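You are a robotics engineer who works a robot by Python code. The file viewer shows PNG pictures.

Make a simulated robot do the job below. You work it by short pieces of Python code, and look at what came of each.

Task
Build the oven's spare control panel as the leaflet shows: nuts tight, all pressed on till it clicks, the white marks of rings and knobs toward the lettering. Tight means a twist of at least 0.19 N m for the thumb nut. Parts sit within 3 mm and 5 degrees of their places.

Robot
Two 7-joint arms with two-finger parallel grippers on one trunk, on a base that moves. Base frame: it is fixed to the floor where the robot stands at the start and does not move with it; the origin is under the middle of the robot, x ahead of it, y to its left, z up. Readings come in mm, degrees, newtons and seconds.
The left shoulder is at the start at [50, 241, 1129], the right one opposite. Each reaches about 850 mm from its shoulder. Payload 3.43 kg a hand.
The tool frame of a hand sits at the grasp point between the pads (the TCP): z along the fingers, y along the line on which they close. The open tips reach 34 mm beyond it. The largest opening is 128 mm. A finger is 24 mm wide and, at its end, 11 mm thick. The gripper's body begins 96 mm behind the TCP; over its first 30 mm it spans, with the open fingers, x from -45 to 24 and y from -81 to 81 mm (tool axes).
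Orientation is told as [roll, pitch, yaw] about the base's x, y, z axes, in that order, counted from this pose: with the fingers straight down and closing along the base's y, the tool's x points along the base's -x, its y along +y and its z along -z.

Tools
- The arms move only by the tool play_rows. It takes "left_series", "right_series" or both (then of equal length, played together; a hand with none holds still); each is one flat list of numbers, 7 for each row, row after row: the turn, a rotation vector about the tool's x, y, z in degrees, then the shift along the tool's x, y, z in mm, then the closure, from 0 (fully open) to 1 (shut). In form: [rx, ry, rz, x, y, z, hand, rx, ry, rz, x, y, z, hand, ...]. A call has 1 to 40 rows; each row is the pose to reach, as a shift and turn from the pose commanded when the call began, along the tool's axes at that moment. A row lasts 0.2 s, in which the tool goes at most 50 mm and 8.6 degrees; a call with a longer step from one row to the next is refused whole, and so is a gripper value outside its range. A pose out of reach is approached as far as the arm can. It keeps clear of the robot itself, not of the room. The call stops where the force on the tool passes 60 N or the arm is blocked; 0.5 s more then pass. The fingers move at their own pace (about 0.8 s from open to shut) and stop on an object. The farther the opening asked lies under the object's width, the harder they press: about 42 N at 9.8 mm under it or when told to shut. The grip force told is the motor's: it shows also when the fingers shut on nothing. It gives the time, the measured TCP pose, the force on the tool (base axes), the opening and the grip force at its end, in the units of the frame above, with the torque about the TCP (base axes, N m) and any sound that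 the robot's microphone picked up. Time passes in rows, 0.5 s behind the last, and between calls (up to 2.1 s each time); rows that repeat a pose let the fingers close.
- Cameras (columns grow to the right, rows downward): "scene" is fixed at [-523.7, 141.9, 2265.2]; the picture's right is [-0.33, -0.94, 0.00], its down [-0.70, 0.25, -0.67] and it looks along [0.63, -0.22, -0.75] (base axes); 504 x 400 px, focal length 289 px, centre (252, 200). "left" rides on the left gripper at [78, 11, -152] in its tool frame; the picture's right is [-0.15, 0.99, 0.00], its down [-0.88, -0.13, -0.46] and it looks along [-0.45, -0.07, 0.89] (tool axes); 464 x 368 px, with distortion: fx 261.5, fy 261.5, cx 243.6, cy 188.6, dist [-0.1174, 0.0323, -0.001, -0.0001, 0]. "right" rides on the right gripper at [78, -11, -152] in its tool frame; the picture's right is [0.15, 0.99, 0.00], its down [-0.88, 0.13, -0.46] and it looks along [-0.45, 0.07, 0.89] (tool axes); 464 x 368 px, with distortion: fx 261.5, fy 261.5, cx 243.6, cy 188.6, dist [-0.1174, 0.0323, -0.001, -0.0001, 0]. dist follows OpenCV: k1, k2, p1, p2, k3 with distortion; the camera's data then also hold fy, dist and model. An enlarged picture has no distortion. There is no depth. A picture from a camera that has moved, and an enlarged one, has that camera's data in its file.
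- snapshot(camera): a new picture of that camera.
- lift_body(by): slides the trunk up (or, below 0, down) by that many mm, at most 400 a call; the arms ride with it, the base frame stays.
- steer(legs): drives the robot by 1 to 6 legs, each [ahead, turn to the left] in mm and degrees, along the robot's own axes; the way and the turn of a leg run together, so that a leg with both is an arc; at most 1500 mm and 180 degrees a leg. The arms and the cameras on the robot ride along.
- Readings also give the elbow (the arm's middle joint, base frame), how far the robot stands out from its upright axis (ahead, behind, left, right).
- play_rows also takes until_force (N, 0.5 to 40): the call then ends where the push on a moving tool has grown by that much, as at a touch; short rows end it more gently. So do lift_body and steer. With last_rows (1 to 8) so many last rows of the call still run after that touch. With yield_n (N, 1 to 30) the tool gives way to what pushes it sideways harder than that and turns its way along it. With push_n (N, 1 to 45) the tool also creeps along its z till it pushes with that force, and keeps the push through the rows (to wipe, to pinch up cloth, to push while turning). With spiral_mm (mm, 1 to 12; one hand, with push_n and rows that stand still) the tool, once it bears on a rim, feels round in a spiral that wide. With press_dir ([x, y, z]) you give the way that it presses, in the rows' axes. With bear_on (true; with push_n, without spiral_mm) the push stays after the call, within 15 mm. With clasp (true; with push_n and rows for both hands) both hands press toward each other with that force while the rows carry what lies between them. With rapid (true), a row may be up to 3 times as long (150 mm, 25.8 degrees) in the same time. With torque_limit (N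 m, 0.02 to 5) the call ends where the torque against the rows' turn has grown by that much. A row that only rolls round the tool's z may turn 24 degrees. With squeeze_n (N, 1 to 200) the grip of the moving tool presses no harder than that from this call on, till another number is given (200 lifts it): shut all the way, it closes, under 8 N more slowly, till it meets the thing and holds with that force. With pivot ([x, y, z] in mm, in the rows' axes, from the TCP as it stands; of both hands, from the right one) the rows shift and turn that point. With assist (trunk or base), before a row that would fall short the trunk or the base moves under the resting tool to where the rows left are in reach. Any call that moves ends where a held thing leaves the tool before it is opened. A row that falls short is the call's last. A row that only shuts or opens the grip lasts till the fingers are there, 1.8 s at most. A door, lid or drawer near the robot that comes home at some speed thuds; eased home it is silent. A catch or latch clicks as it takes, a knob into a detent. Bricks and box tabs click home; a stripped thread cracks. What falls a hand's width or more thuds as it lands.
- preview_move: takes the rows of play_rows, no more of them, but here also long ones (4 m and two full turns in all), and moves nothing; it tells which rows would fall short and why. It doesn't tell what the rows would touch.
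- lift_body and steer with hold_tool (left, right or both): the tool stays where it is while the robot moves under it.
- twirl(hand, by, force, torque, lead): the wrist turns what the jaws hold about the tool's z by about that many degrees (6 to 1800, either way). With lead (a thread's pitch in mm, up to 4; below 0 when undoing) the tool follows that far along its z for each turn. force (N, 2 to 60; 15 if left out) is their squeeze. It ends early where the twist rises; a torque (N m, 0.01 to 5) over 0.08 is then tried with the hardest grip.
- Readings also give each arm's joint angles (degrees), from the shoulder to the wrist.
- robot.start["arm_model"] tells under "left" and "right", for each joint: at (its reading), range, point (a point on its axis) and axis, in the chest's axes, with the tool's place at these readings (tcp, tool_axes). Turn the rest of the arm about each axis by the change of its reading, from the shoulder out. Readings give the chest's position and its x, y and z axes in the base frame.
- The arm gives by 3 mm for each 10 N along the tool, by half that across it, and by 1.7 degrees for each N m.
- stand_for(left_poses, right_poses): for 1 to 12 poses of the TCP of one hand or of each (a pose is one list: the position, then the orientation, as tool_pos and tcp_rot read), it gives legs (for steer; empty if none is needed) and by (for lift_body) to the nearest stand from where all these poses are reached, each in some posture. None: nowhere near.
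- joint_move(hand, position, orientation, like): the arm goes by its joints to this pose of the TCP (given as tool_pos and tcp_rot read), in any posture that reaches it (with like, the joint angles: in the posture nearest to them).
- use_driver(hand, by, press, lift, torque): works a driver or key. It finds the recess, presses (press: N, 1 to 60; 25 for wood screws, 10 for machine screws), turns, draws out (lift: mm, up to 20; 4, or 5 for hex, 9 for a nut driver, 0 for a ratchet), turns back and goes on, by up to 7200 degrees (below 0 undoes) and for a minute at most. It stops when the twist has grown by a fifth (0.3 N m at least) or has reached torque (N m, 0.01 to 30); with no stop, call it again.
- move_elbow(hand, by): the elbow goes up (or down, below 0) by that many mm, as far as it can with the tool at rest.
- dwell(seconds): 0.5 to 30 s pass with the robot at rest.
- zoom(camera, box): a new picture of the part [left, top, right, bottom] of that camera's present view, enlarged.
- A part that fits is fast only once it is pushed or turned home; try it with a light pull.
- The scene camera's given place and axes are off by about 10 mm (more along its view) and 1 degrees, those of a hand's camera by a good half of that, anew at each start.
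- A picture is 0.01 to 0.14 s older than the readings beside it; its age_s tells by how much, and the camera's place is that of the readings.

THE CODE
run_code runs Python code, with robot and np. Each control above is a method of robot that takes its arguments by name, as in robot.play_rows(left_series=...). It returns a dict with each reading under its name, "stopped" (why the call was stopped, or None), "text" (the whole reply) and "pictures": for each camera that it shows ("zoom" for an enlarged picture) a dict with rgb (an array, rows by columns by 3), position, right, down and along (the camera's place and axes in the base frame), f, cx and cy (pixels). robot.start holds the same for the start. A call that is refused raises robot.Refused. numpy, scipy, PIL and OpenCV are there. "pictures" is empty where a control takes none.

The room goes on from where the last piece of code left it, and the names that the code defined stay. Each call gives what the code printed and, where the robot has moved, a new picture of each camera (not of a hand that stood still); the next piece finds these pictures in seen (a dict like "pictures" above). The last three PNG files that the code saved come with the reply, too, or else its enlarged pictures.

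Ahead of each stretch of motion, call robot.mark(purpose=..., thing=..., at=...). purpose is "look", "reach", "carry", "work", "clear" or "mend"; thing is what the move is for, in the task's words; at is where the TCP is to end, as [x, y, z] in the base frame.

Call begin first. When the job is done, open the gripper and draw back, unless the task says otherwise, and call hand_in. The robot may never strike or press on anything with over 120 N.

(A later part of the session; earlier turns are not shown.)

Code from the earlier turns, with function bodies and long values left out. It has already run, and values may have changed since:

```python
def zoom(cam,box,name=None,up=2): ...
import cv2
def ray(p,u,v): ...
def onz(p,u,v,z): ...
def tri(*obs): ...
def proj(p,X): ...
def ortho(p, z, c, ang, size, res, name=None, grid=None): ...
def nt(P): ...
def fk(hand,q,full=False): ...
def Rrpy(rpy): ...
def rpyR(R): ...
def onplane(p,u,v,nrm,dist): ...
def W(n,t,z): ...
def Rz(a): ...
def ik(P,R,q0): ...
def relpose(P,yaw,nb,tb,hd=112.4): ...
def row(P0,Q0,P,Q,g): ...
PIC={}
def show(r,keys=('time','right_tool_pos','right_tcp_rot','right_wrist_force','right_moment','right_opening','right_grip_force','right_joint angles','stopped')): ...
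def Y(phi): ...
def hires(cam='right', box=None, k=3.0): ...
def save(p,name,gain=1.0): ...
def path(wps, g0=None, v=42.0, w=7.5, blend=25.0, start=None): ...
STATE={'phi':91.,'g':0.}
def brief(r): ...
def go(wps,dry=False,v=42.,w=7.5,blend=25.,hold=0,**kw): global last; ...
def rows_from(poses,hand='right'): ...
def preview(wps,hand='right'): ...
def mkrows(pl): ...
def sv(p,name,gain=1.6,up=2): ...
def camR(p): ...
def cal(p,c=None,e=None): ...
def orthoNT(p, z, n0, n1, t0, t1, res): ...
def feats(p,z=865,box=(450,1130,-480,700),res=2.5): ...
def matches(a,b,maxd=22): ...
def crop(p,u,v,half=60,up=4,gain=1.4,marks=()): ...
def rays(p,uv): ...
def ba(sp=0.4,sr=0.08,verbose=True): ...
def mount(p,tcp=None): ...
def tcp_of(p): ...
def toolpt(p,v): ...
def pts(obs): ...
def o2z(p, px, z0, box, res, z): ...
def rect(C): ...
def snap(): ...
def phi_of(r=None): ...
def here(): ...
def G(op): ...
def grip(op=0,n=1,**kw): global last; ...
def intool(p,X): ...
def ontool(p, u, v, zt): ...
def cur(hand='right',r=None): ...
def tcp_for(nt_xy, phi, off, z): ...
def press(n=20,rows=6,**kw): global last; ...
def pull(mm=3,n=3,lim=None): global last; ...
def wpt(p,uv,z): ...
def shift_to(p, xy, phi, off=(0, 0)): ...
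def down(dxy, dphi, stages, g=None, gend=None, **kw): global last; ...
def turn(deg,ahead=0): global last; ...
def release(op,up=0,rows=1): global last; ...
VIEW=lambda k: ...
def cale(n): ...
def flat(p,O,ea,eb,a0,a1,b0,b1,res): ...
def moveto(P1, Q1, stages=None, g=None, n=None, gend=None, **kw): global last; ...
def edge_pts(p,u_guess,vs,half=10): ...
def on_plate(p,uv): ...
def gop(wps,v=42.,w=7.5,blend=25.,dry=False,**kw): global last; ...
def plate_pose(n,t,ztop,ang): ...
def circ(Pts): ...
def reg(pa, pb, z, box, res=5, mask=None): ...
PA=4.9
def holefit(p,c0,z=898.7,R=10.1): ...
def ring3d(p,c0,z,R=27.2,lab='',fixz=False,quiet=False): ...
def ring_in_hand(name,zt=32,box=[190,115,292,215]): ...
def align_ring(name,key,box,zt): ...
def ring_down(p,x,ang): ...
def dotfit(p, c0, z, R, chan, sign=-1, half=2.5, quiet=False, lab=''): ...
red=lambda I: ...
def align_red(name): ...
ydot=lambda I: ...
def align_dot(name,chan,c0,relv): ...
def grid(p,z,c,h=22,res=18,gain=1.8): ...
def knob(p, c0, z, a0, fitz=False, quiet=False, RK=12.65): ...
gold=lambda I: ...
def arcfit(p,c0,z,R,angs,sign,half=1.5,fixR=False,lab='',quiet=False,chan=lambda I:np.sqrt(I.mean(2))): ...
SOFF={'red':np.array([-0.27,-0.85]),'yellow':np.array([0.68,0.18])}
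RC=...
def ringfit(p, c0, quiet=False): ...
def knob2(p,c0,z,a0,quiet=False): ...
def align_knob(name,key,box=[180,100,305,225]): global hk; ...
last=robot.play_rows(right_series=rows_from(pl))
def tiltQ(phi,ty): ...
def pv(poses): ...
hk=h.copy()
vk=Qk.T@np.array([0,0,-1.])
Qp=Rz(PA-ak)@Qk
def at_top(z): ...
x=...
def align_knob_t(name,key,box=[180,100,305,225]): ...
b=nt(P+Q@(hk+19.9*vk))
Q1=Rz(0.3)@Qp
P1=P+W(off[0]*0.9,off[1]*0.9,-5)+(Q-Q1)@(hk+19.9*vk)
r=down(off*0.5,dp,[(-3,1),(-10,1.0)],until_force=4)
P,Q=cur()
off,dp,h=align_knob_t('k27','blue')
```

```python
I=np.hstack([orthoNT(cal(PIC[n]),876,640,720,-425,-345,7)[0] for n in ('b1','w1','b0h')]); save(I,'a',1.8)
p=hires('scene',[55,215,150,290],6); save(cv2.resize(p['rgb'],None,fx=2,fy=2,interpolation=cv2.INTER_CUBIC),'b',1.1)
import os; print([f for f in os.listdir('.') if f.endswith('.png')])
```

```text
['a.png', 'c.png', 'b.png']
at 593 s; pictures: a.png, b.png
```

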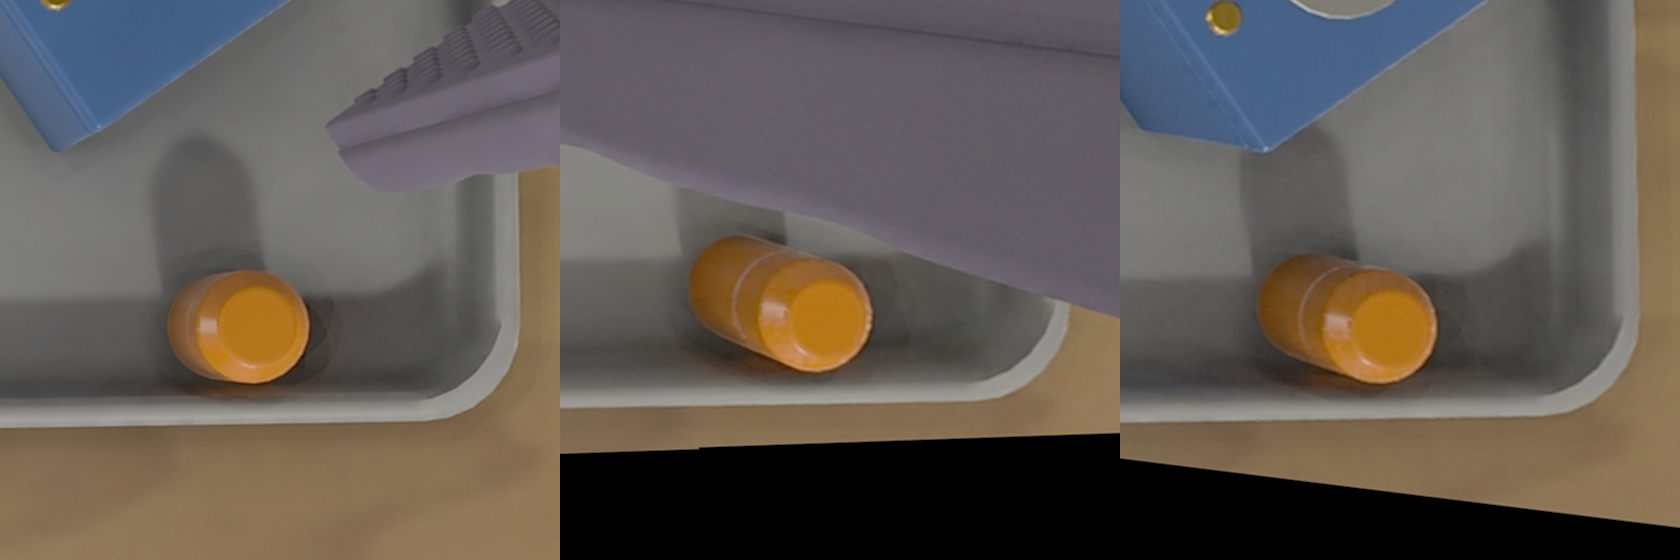

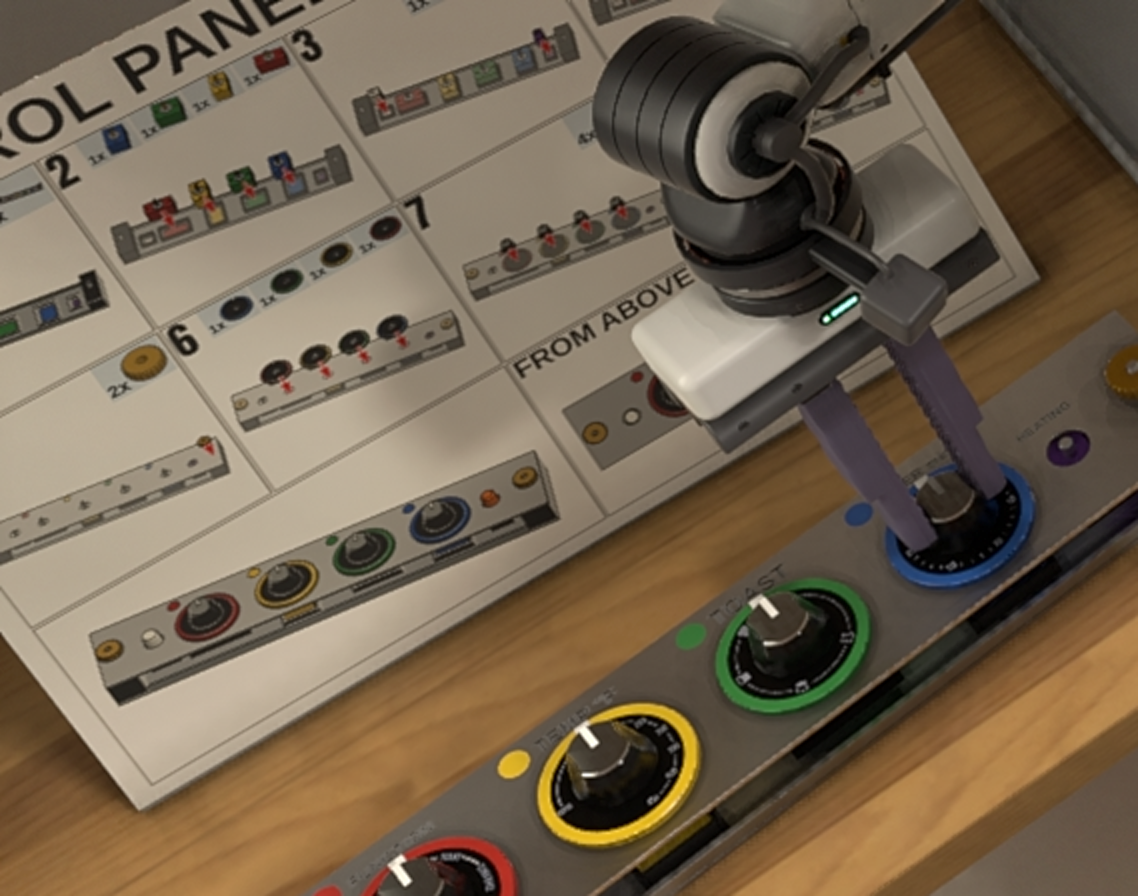

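```python
def show(names,c0,z,key,h=16,res=16):
    out=[]
    for n in names:
        x=ringfit(PIC[n],RC[key],quiet=True); dx=x-np.r_[RC[key],903.2]
        cam=nt(cal(PIC[n])['position'])-dx; print(n,'ring',x.round(2),'tan',((cam[:2]-c0)/(cam[2]-z)).round(3))
        out.append(grid(PIC[n],z+dx[2],np.array(c0)+dx[:2],h=h,res=res))
    return np.hstack(out)
with np.printoptions(precision=3):
    save(show(['k18w','k25w'],(597.3,203.5),903,'blue',res=22),'a')
    save(show(['k4w','re4' ,'k7'][:1]+['k11w'][:0]+['ye8'][:0]+['re7'][:0]+['k6'],(567.5,558.5),903,'red',res=22),'b')
```

```text
k18w ring [594.12 257.74 902.14] tan [-0.413  0.553]
k25w ring [592.33 258.57 902.86] tan [-0.301  0.175]
k4w ring [571.44 503.28 902.41] tan [-0.338 -0.32 ]
k6 ring [572.1  503.48 903.91] tan [-0.366 -0.333]
at 593 s; pictures: a.png, b.png
```

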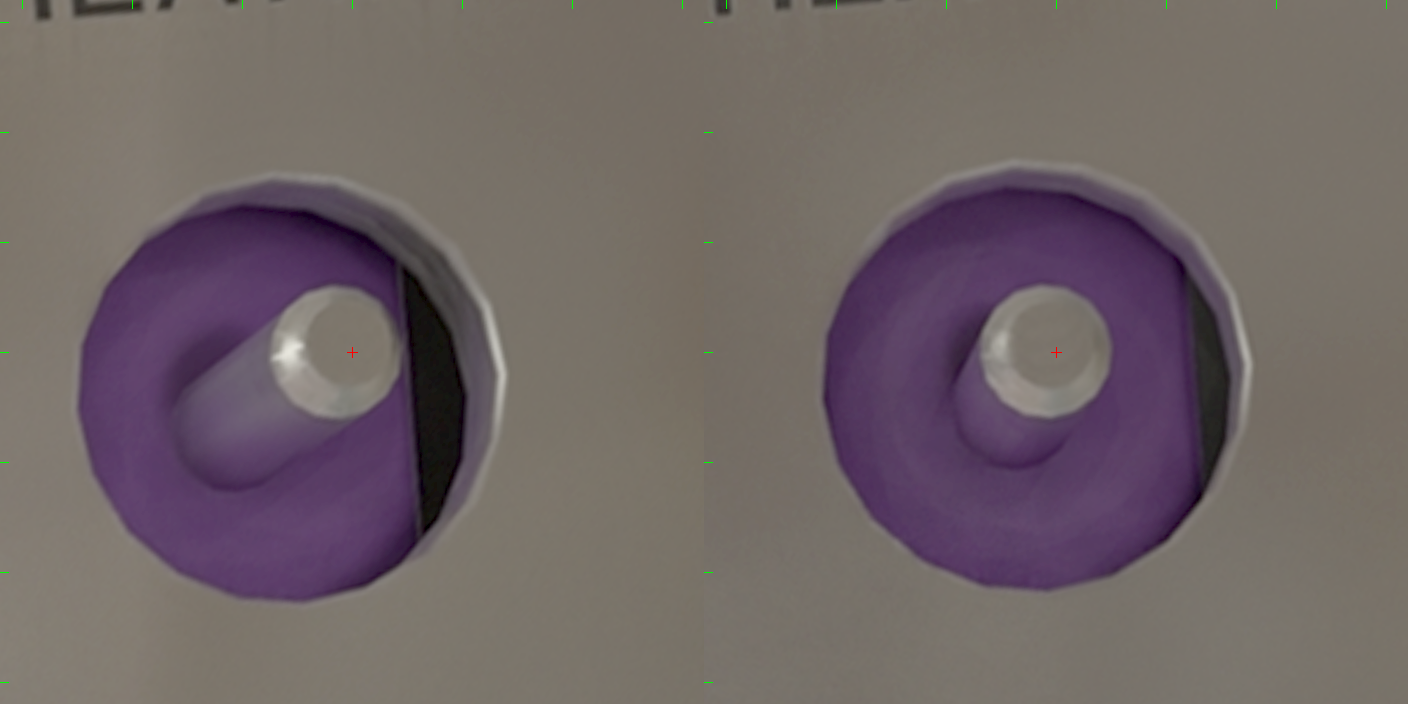

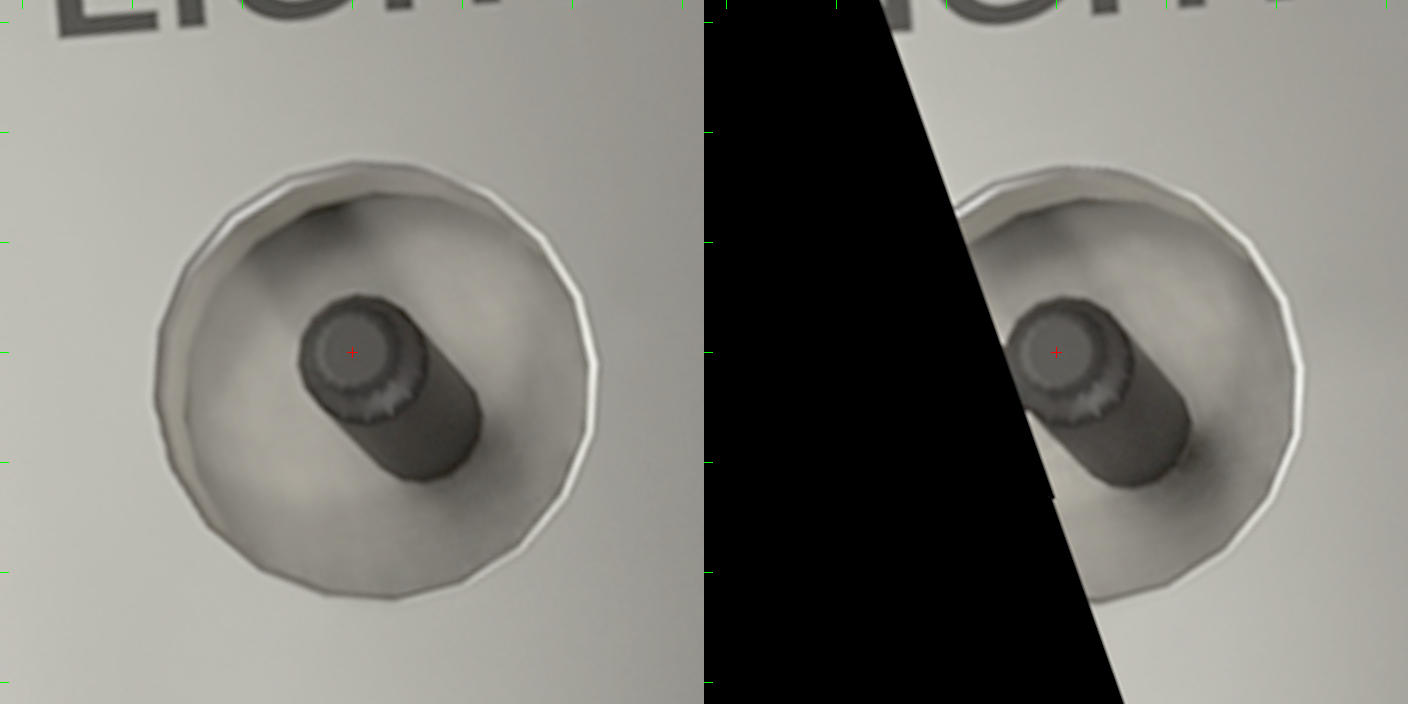

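```python
PIN=np.array([4.8,-54.55]); STEM=np.array([-5.0,54.4])
P,Q=cur(); c=nt(P)
robot.mark(purpose='clear',thing='black knob',at=list(map(float,P+[0,0,1])))
release(38,up=1.0)
robot.mark(purpose='reach',thing='orange lens',at=list(map(float,W(679,-381,906))))
P,Q=cur(); c=nt(P)
r=gop([(W(c[0],c[1],990),Q,G(38)),(W(730,-215,975),Y(-1),G(28))])
if r is not None:
    last=robot.steer(legs=[[-95,0]]); brief(last)
    cc=np.array(last['chest position']); A=np.array(last['chest axes']); print('base',nt(cc),'shoulder',nt(cc+50*A[0]-241*A[1]))
    r=go([(W(679,-381,955),-1,G(28)),(W(679,-381,926),-1,G(28))])
    if r is not None:
        here(); p=PIC['L1']=hires('right',[190,115,292,215],6); save(p,'a',1.7)
        save(np.hstack([grid(p,879,(673.5,-381)),grid(p,876,(673.5,-381))]),'b')
```

```text
t 594.1 ntz [597.3 257.6 948.6] rpy [0.1, 4.7, 28.3] phi 5.9 F [0.8, 0.8, -0.2] M [-0.03, 0.02, 0.01] open 38.4 grip 0.1 q [75.7, 38.9, -75.1, 95.0, -96.2, 95.3, -73.8] chest 1210.3
  >> right joints allow a turn about the tool's z of: [250.0, -90.0]
t 597.4 ntz [ 734.1 -212.3  975.4] rpy [0.1, 0.1, 21.7] phi -0.7 F [0.2, 0.3, 0.2] M [0.02, 0.05, -0.01] open 28.3 grip 0.0 q [71.9, 132.7, -82.9, 124.3, -83.2, 77.9, -130.1] chest 1207.8
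  >> right joints allow a turn about the tool's z of: [330.0, -40.0]
   cam-tcp [ 733.92 -213.35  975.34] tilt [0.17 0.11] phi -0.73
t 598.8 ntz [ 683.3 -291.8  975.4] rpy [0.0, 0.1, 21.7] phi -0.7 F [-0.2, -1.1, 0.4] M [-0.02, -0.01, 0.03] open 28.3 grip 0.1 q [71.7, 132.6, -82.8, 124.4, -83.3, 78.0, -129.9] chest 1208.3
base [ 142.2 -131.  1208.3] shoulder [ 372.4 -218.  1208.3]
t 600.3 ntz [ 679.  -382.2  927.8] rpy [0.0, 0.1, 21.7] phi -0.7 F [0.2, -0.3, 0.6] M [0.0, 0.01, 0.02] open 28.3 grip 0.0 q [74.7, 141.1, -97.3, 117.6, -86.9, 69.6, -146.6] chest 1208.0
  >> right joints allow a turn about the tool's z of: [320.0, -20.0]
   cam-tcp [ 678.62 -381.43  927.23] tilt [0.04 0.11] phi -0.72
at 600 s; pictures: scene, right, left, a.png, b.png
```

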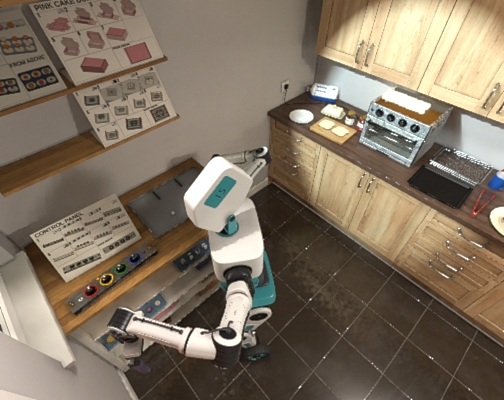

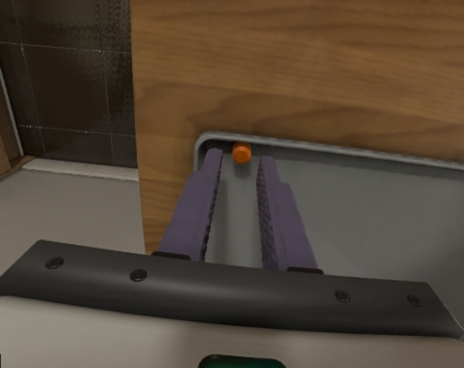

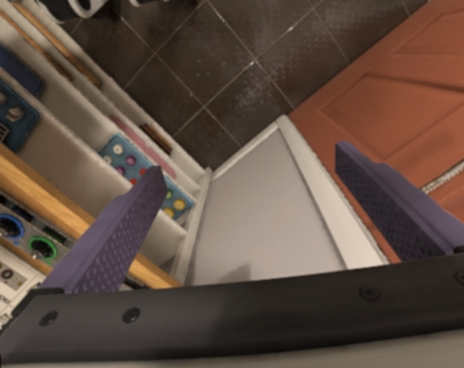

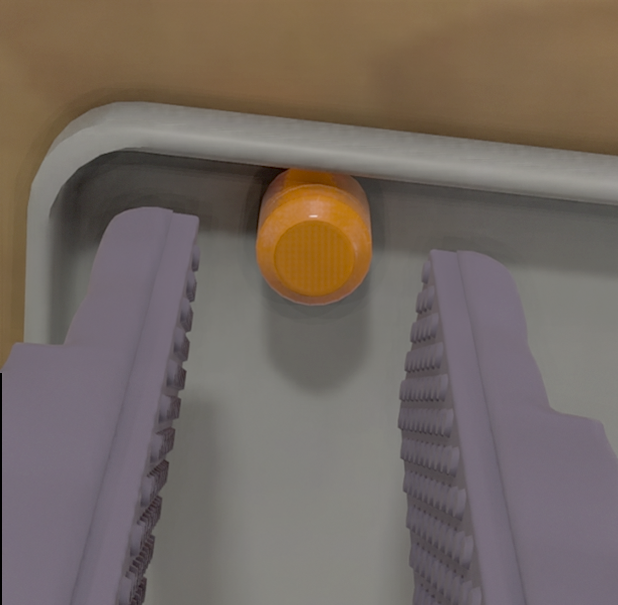

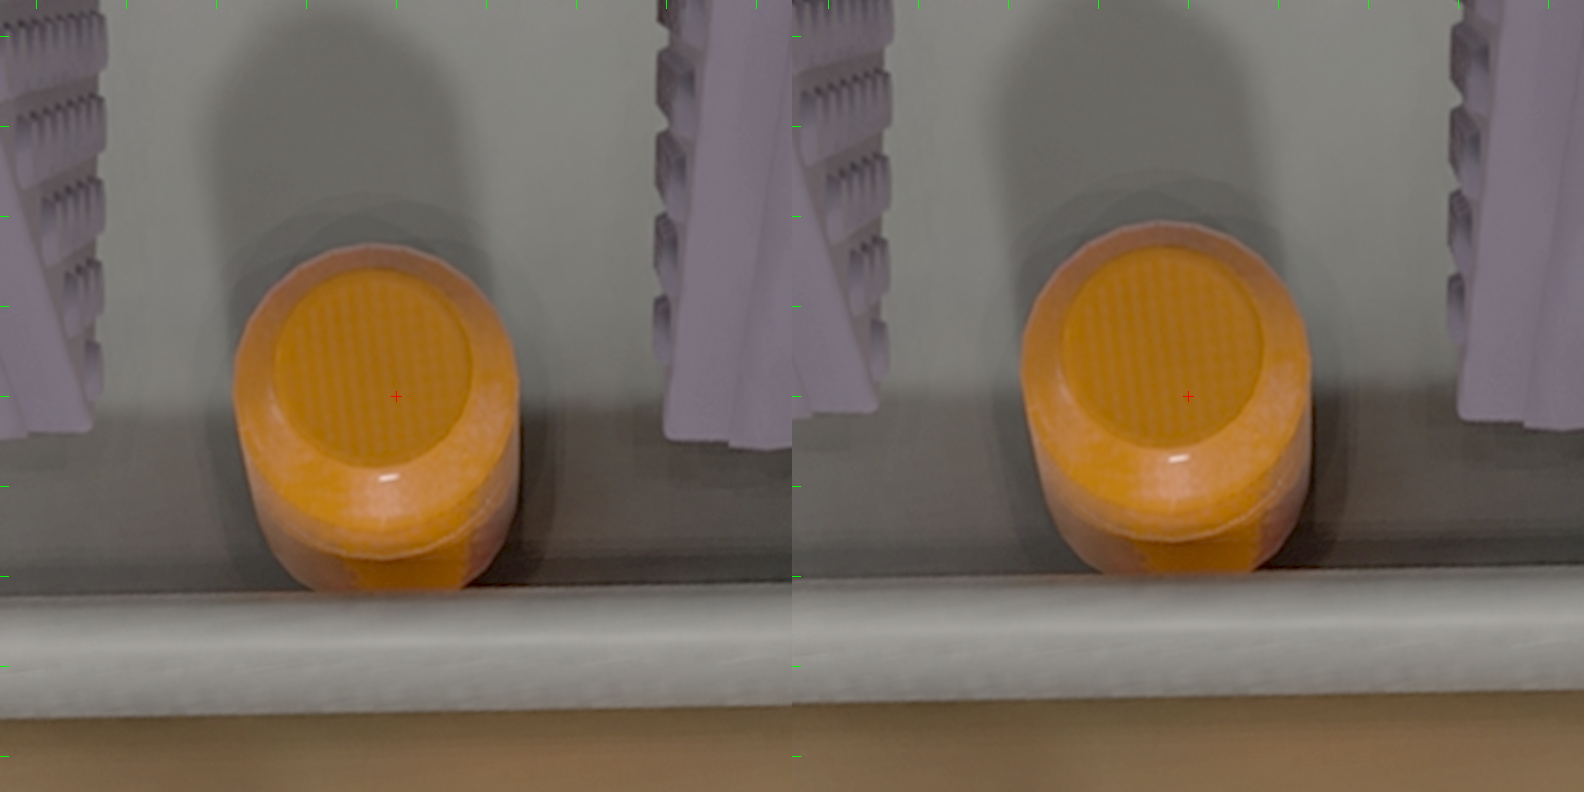

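```python
def lensfit(p,c0,z,lab=''):
    c,R=dotfit(p,c0,z,5.5,lambda I:I[...,2]+0.3*I[...,0],sign=1,half=1.6,quiet=True); h=intool(p,W(*c,z))
    with np.printoptions(precision=2): print('  lens top',c,'R %.2f'%R,'in tool',h)
    return c,R,h
c,R,h=lensfit(p,(675.1,-379.7),879)
d,dp=shift_to(p,c,-1,(4.5,0,48)); print(d,dp)
down(d*0.85,0,[(-12,5),(-21.5,2.4)],g=G(26),until_force=4)
p=PIC['L2']=hires('right',[190,115,292,215],6); save(p,'a',1.7); c,R,h=lensfit(p,c,879)
```

```text
lens top [ 675.62 -379.65] R 6.06 in tool [ 2.53  0.91 47.67]
[2.  0.9] -0.2575143205841357
t 602.0 ntz [ 679.9 -380.6  904.2] rpy [0.0, 0.2, 21.7] phi -0.7 F [0.3, -0.2, -0.4] M [0.03, -0.06, 0.0] open 26.1 grip 0.0 q [75.1, 139.0, -101.4, 116.4, -88.9, 66.3, -145.8] chest 1208.0
  >> right joints allow a turn about the tool's z of: [310.0, -20.0]
   cam-tcp [ 680.42 -381.23  904.48] tilt [0.03 0.19] phi -0.74
  lens top [ 675.8  -380.97] R 6.19 in tool [ 5.1   0.81 25.78]
at 602 s; pictures: scene, right, a.png
```

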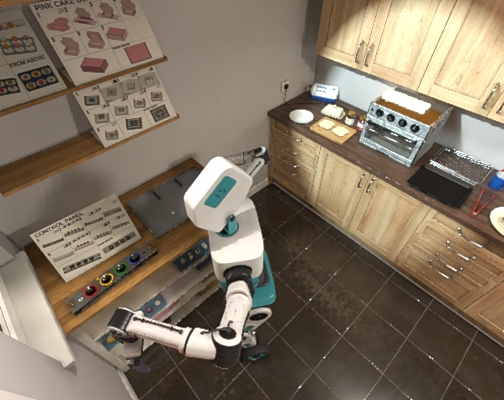

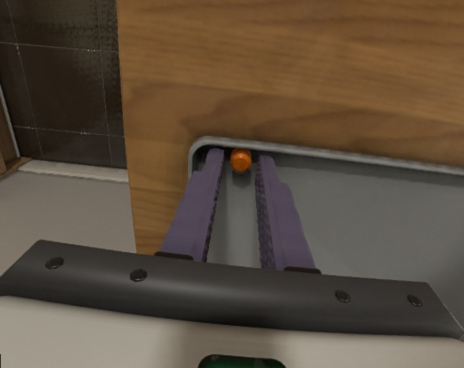

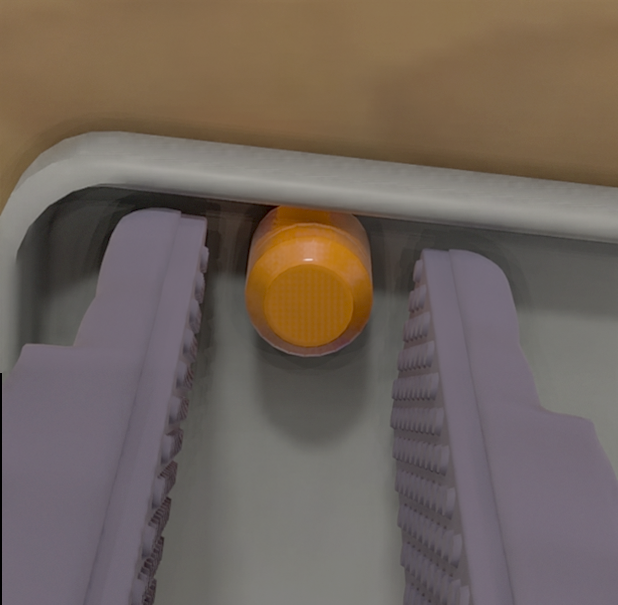

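```python
P,Q=cur(); d=nt(Q@np.array([0.3,0.7,0]))[:2]
down(d,0,[(0.7,0.35)],gend=G(7))
p=PIC['L3']=hires('right',[190,115,292,215],6); save(p,'a',1.7)
def lensfit(p,c0,z,ph):
    # top flat: darker than the chamfer round it
    c,R=arcfit(p,c0,z,5.5,ph+180+np.arange(-130,131,5),1,half=1.0,quiet=True,chan=lambda I:I[...,0])
    c2,R2=arcfit(p,c0,z-2.5,8.0,ph+np.arange(-80,81,4),-1,half=1.0,quiet=True,chan=lambda I:I[...,0]-I[...,2])
    with np.printoptions(precision=2): print('  lens flat',c,'R %.2f'%R,'in tool',intool(p,W(*c,z)),' shoulder',c2,'R %.2f'%R2)
    return c,R,intool(p,W(*c,z))
for n,c0 in (('L1',(675.1,-379.7)),('L2',(675.2,-381)),('L3',(675.2,-380.5))): c,R,h=lensfit(PIC[n],c0,879,-1)
save(grid(p,879,c),'b')
```

```text
t 603.4 ntz [ 679.4 -379.8  904. ] rpy [0.0, 0.1, 21.7] phi -0.7 F [0.4, -0.3, 0.8] M [0.03, -0.01, 0.03] open 14.8 grip 35.3 q [75.1, 139.1, -101.3, 116.6, -89.0, 66.2, -145.5] chest 1208.0
  >> right_mean force: [0.11, -0.1, 0.21]
  >> right joints allow a turn about the tool's z of: [310.0, -20.0]
   cam-tcp [ 679.2  -380.16  904.17] tilt [0.01 0.11] phi -0.70
  lens flat [ 674.99 -379.75] R 5.51 in tool [ 3.16  0.8  47.67]  shoulder [ 674.89 -379.75] R 8.00
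  lens flat [ 675.07 -381.88] R 5.03 in tool [ 5.81 -0.11 25.78]  shoulder [ 675.43 -381.69] R 8.03
  lens flat [ 674.07 -380.62] R 4.95 in tool [ 4.83 -0.15 25.35]  shoulder [ 674.64 -380.41] R 7.98
at 603 s; pictures: scene, right, a.png, b.png
```

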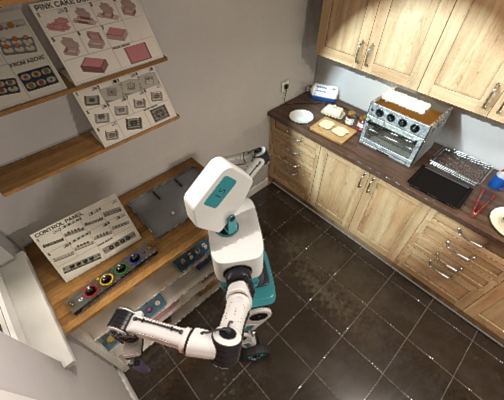

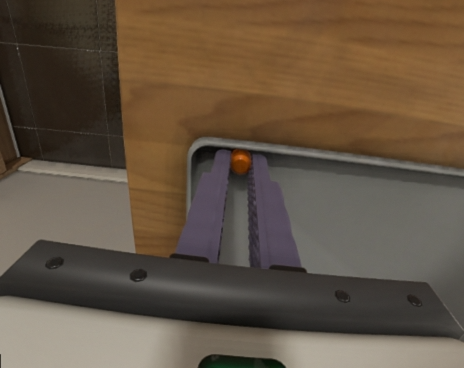

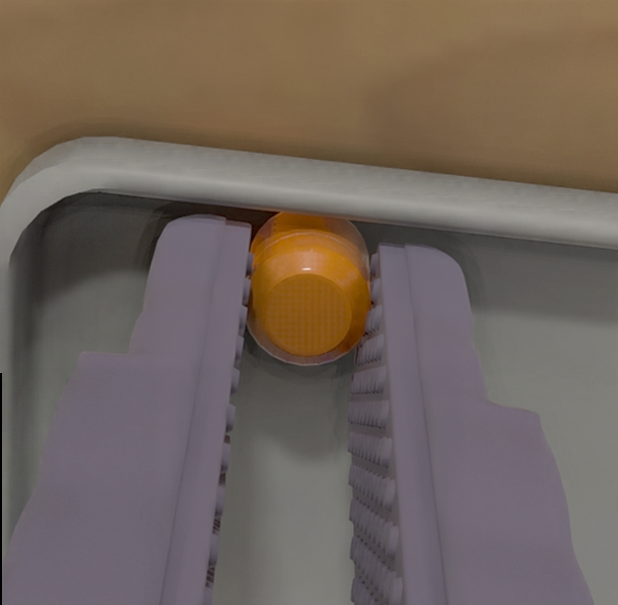

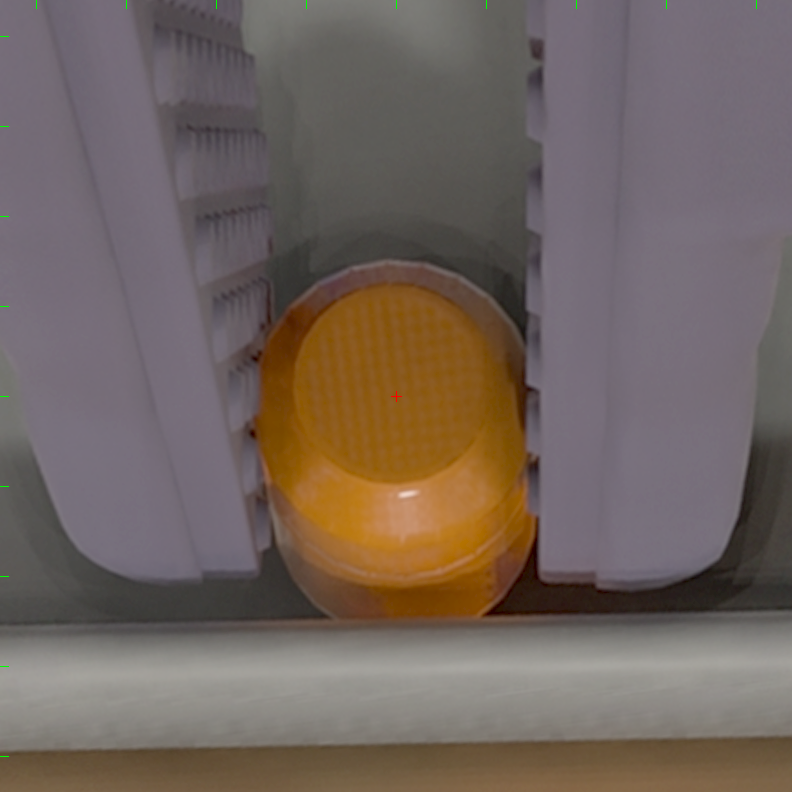

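```python
hl=intool(p,W(674.7,-380.45,879)); print(hl); HL=15.4
T=RC['blue']+PIN; ph=-85; g=STATE['g']
def align_small(name,key,rel,toph,box=[185,25,310,200]):
    p=PIC[name]=hires('right',box,6); save(p,'a',1.7); P,Q=tcp_of(p)
    x=ringfit(p,RC[key]); b=nt(P+Q@(hl+[0,0,HL])); off=x[:2]+rel-b[:2]
    with np.printoptions(precision=2): print('  bottom over the pin top %.1f'%(b[2]-x[2]-toph),'needed',off)
    return off,b[2]-x[2]-toph
robot.mark(purpose='carry',thing='orange lens',at=list(map(float,tcp_for(T,ph,hl,935))))
c=nt(cur()[0])
r=go([(W(c[0]+3,c[1],935),-1,g),(W(c[0]+5,c[1]+10,970),-1,g),(W(670,-100,980),-40,g),(tcp_for(T,ph,hl,980),ph,g),(tcp_for(T,ph,hl,953),ph,g)],blend=18)
if r is not None:
    here(); off,h=align_small('L4','blue',PIN,0.2)
    p=PIC['L4']; P,Q=tcp_of(p); top=nt(P+Q@hl); lensfit(p,top[:2],top[2],ph); print(top)
    save(np.hstack([grid(p,top[2],top[:2]),grid(p,top[2]-HL,top[:2])]),'b')
```

```text
[ 4.2  0.  25.3]
t 607.6 ntz [602.3 199.9 954.8] rpy [0.0, -0.3, -63.1] phi -85.5 F [-0.2, 0.6, -0.4] M [0.01, 0.02, 0.01] open 14.8 grip 35.3 q [75.6, 36.5, -71.3, 85.0, -102.4, 99.0, 8.7] chest 1208.3
  >> right joints allow a turn about the tool's z of: [170.0, -180.0]
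   cam-tcp [602.39 199.51 954.33] tilt [ 0.03 -0.28] phi -85.54
  ring [593.24 257.53 902.65] sd 0.020 n 174
  bottom over the pin top 10.3 needed [-4.19 -0.19]
  lens flat [602.21 203.37] R 5.41 in tool [ 4.33  0.04 25.35]  shoulder [602.32 202.74] R 7.58
[602.2 203.2 928.5]
at 608 s; pictures: scene, right, a.png, b.png
```

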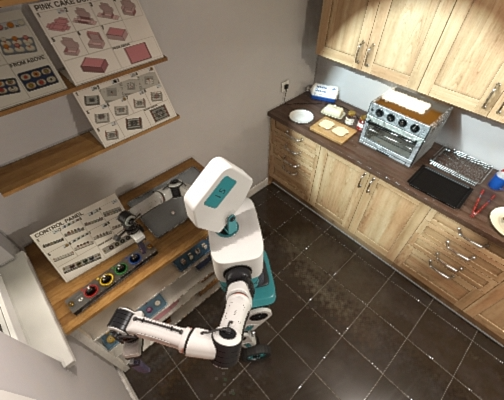

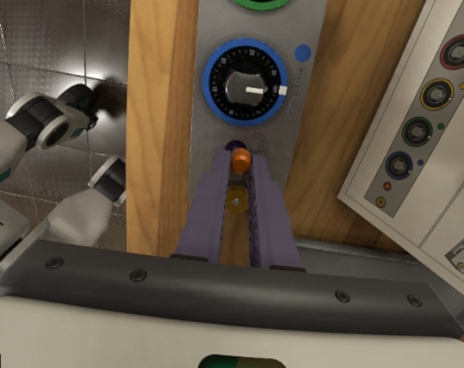

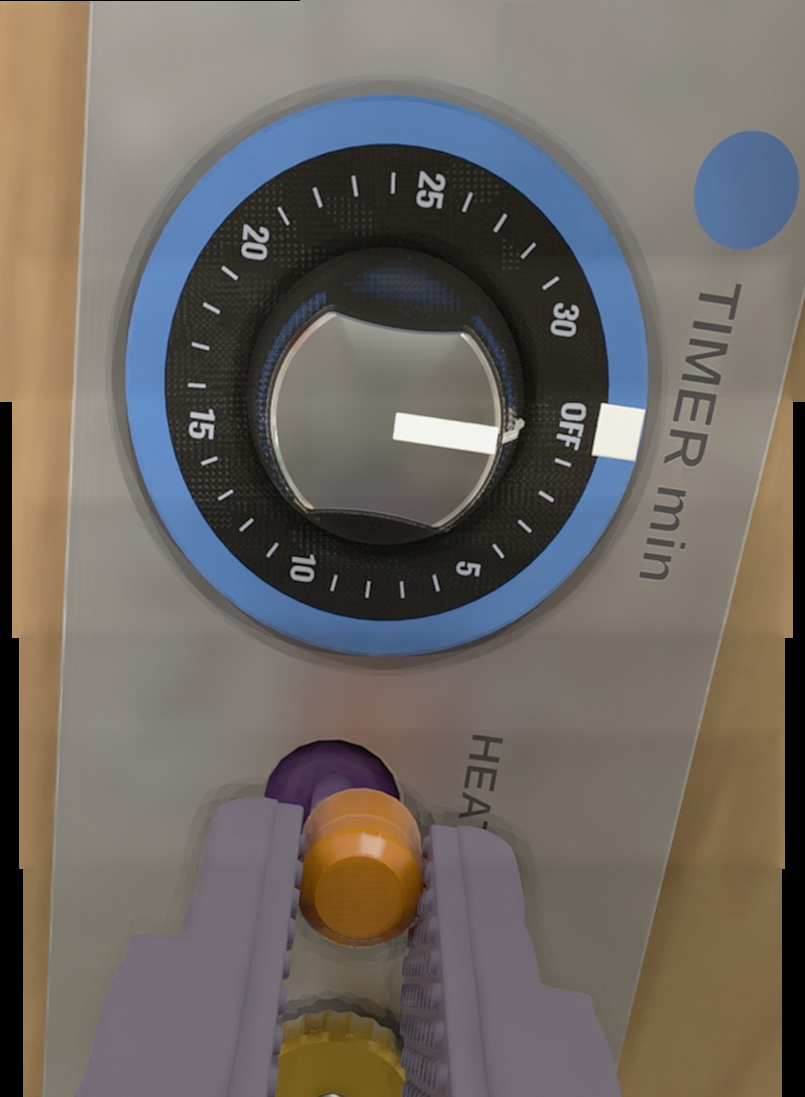

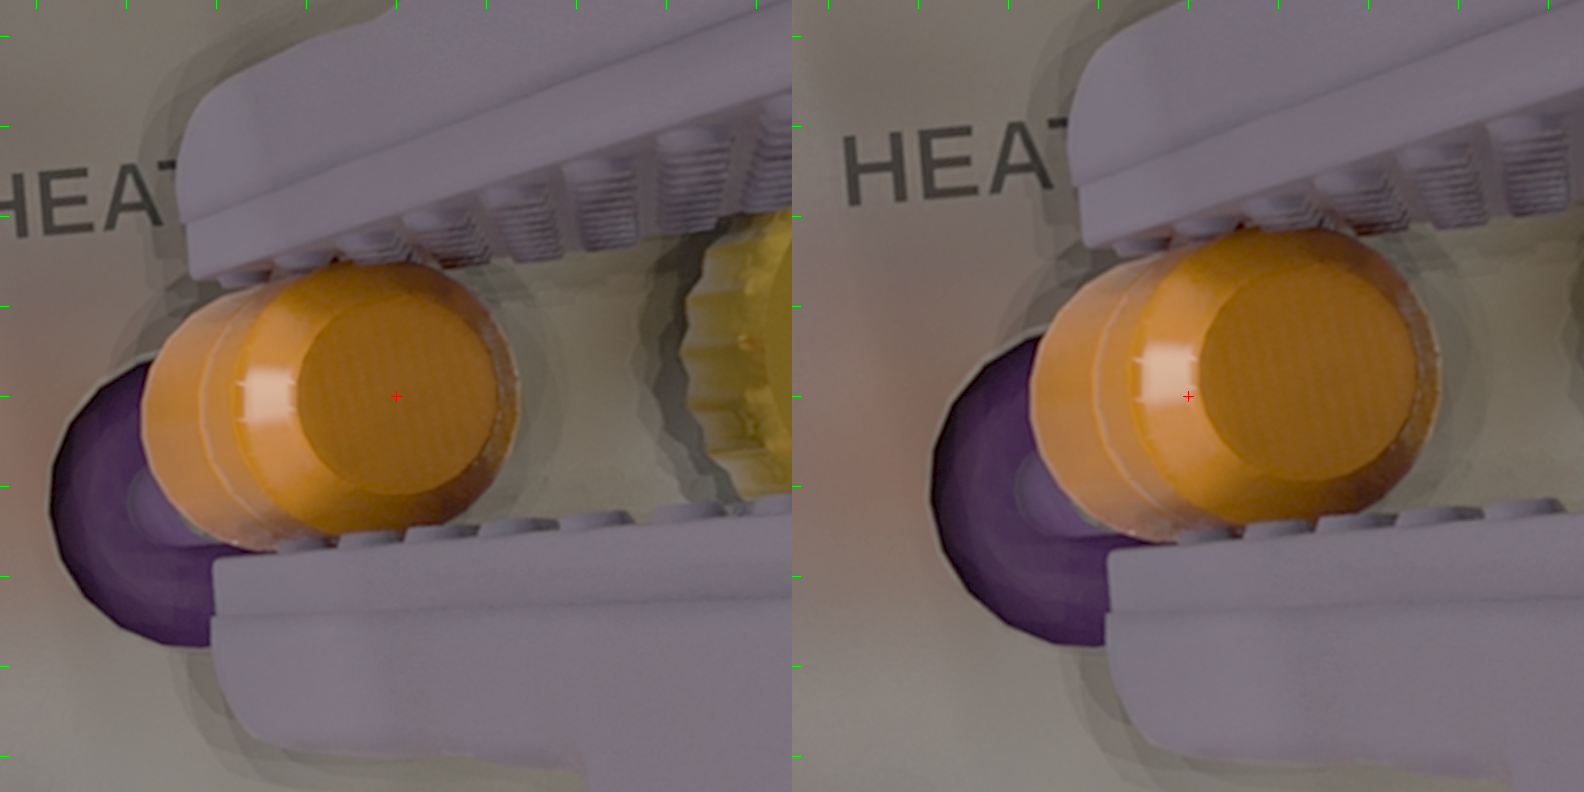

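```python
hl=np.array([4.9,0.03,23.8]); HL=16.9
P,Q=tcp_of(p); x=ringfit(p,RC['blue']); b=nt(P+Q@(hl+[0,0,HL])); off=x[:2]+PIN-b[:2]; print(off)
down(off*0.8,0.4,[(-3,1.5),(-7.5,1.5)],until_force=3)
off,h=align_small('L5','blue',PIN,0.2)
```

```text
ring [593.24 257.53 902.65] sd 0.020 n 174
[-4.1 -0.9]
t 608.9 ntz [597.9 198.1 946.1] rpy [0.0, -0.4, -62.5] phi -84.9 F [0.0, 0.5, -1.1] M [0.03, -0.01, -0.02] open 14.8 grip 35.6 q [74.8, 36.5, -71.7, 85.7, -102.9, 98.2, 8.8] chest 1208.3
  >> right joints allow a turn about the tool's z of: [170.0, -180.0]
   cam-tcp [597.78 198.15 946.04] tilt [ 0.02 -0.34] phi -84.90
  ring [592.65 257.49 902.93] sd 0.020 n 174
  bottom over the pin top 2.1 needed [0.15 0.06]
at 609 s; pictures: scene, right, a.png
```

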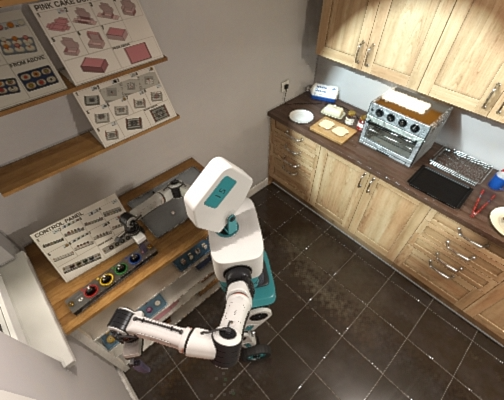

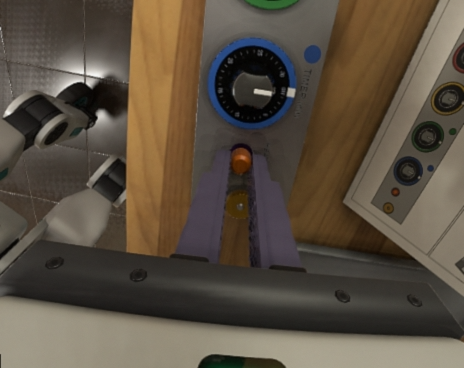

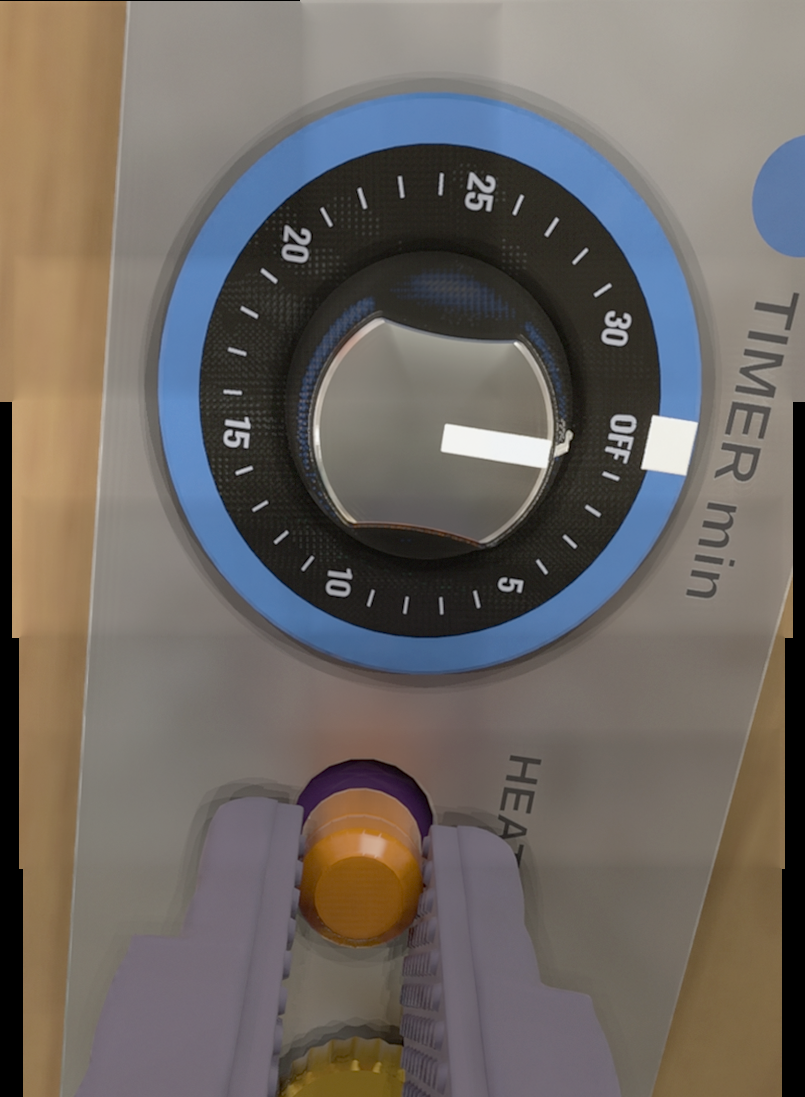

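```python
r=down((0,0),0,[(-6,1.0)],until_force=4)
off,h=align_small('L6','blue',PIN,0.2)
if not r['stopped'] and h<-2.5 and np.linalg.norm(off)<1.5:
    P,Q=cur()
    robot.mark(purpose='work',thing='orange lens',at=list(map(float,P+[0,0,-6])))
    down(off*0.6,0,[(-1,0.5),(-15,1.2)],until_force=13)
    off,h=align_small('L7','blue',PIN,0.2)
```

```text
t 610.7 ntz [597.4 200.7 943.2] rpy [0.0, -0.3, -62.5] phi -84.9 F [0.3, -0.9, 1.2] M [-0.02, 0.0, 0.01] open 14.8 grip 35.8 q [74.6, 36.2, -71.9, 85.3, -103.2, 97.9, 8.7] chest 1208.2
  >> right joints allow a turn about the tool's z of: [170.0, -180.0]
  >> stopped in row 6 (right hand): the force on the tool changed by as much as was asked; the commanded pose now lies on the row's line, as far along as the tool got
   cam-tcp [597.48 200.67 943.43] tilt [ 0.02 -0.25] phi -84.89
  ring [592.83 258.38 903.32] sd 0.020 n 174
  bottom over the pin top -0.6 needed [ 0.48 -1.59]
at 611 s; pictures: scene, a.png
```

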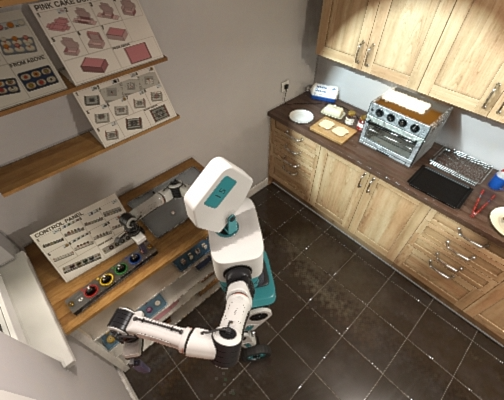

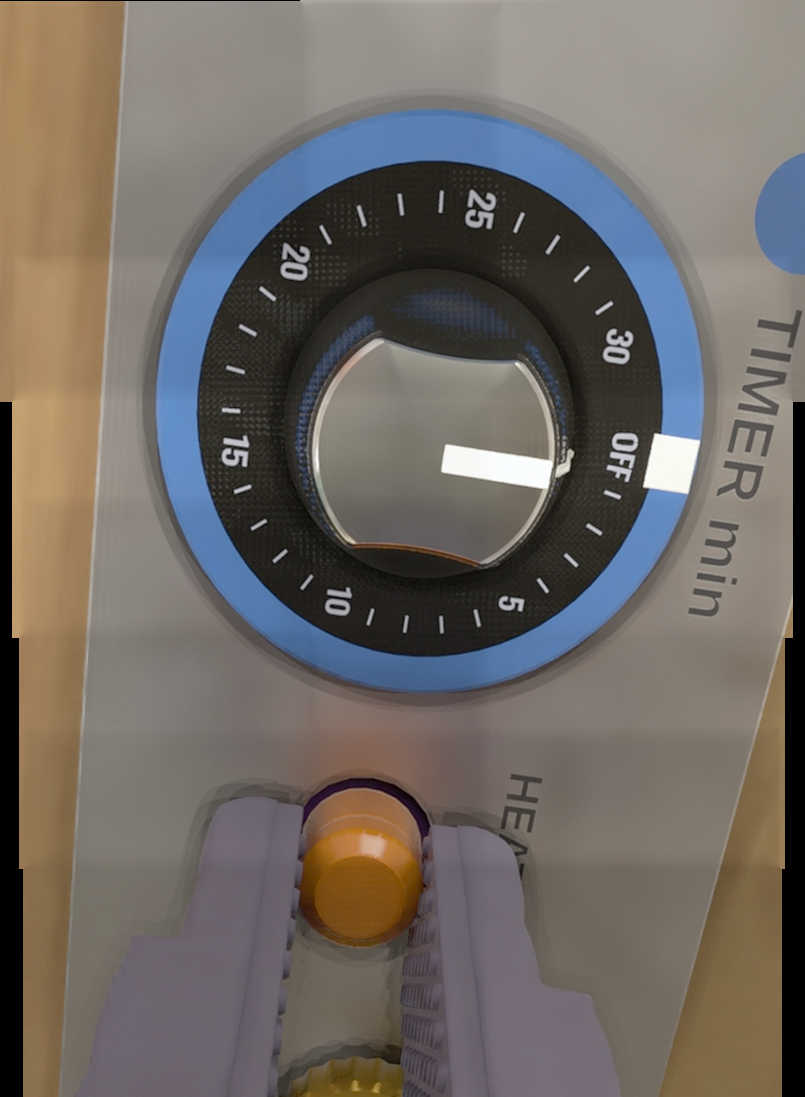

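```python
r=down((0.4,-1.5),0,[(0.2,0.1),(0,0.2),(-4.5,0.9)],until_force=5)
off,h=align_small('L7','blue',PIN,0.2)
if not r['stopped'] and h<-2.5 and np.linalg.norm(off)<1.5:
    P,Q=cur()
    robot.mark(purpose='work',thing='orange lens',at=list(map(float,P+[0,0,-5])))
    down(off*0.6,0,[(-1,0.5),(-15,1.2)],until_force=13)
    off,h=align_small('L8','blue',PIN,0.2)
```

```text
t 612.5 ntz [597.6 197.7 937.7] rpy [0.0, -0.4, -62.5] phi -84.9 F [-0.3, 0.6, 0.0] M [0.04, 0.0, -0.02] open 14.8 grip 34.9 q [74.1, 36.5, -72.0, 85.8, -103.4, 97.4, 8.9] chest 1208.2
  >> right joints allow a turn about the tool's z of: [170.0, -180.0]
   cam-tcp [597.49 197.38 938.15] tilt [ 0.08 -0.34] phi -84.96
  ring [593.15 256.63 903.18] sd 0.020 n 174
  bottom over the pin top -5.5 needed [0.85 0.3 ]
t 615.5 ntz [599.5 198.8 933.7] rpy [-0.2, -0.3, -62.4] phi -84.8 F [-0.3, -2.2, 2.2] M [-0.04, 0.06, 0.0] open 14.8 grip 35.3 q [73.8, 36.3, -72.2, 85.0, -103.6, 97.0, 8.3] chest 1207.2
  >> right joints allow a turn about the tool's z of: [170.0, -180.0]
  >> heard: snap
  >> stopped in row 12 (right hand): the force on the tool changed by as much as was asked; the commanded pose now lies on the row's line, as far along as the tool got
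   cam-tcp [599.6  198.83 933.72] tilt [-0.11 -0.32] phi -84.88
  ring [594.07 257.88 902.33] sd 0.019 n 174
  bottom over the pin top -9.5 needed [-0.42 -0.13]
at 615 s; pictures: scene, right, a.png
```

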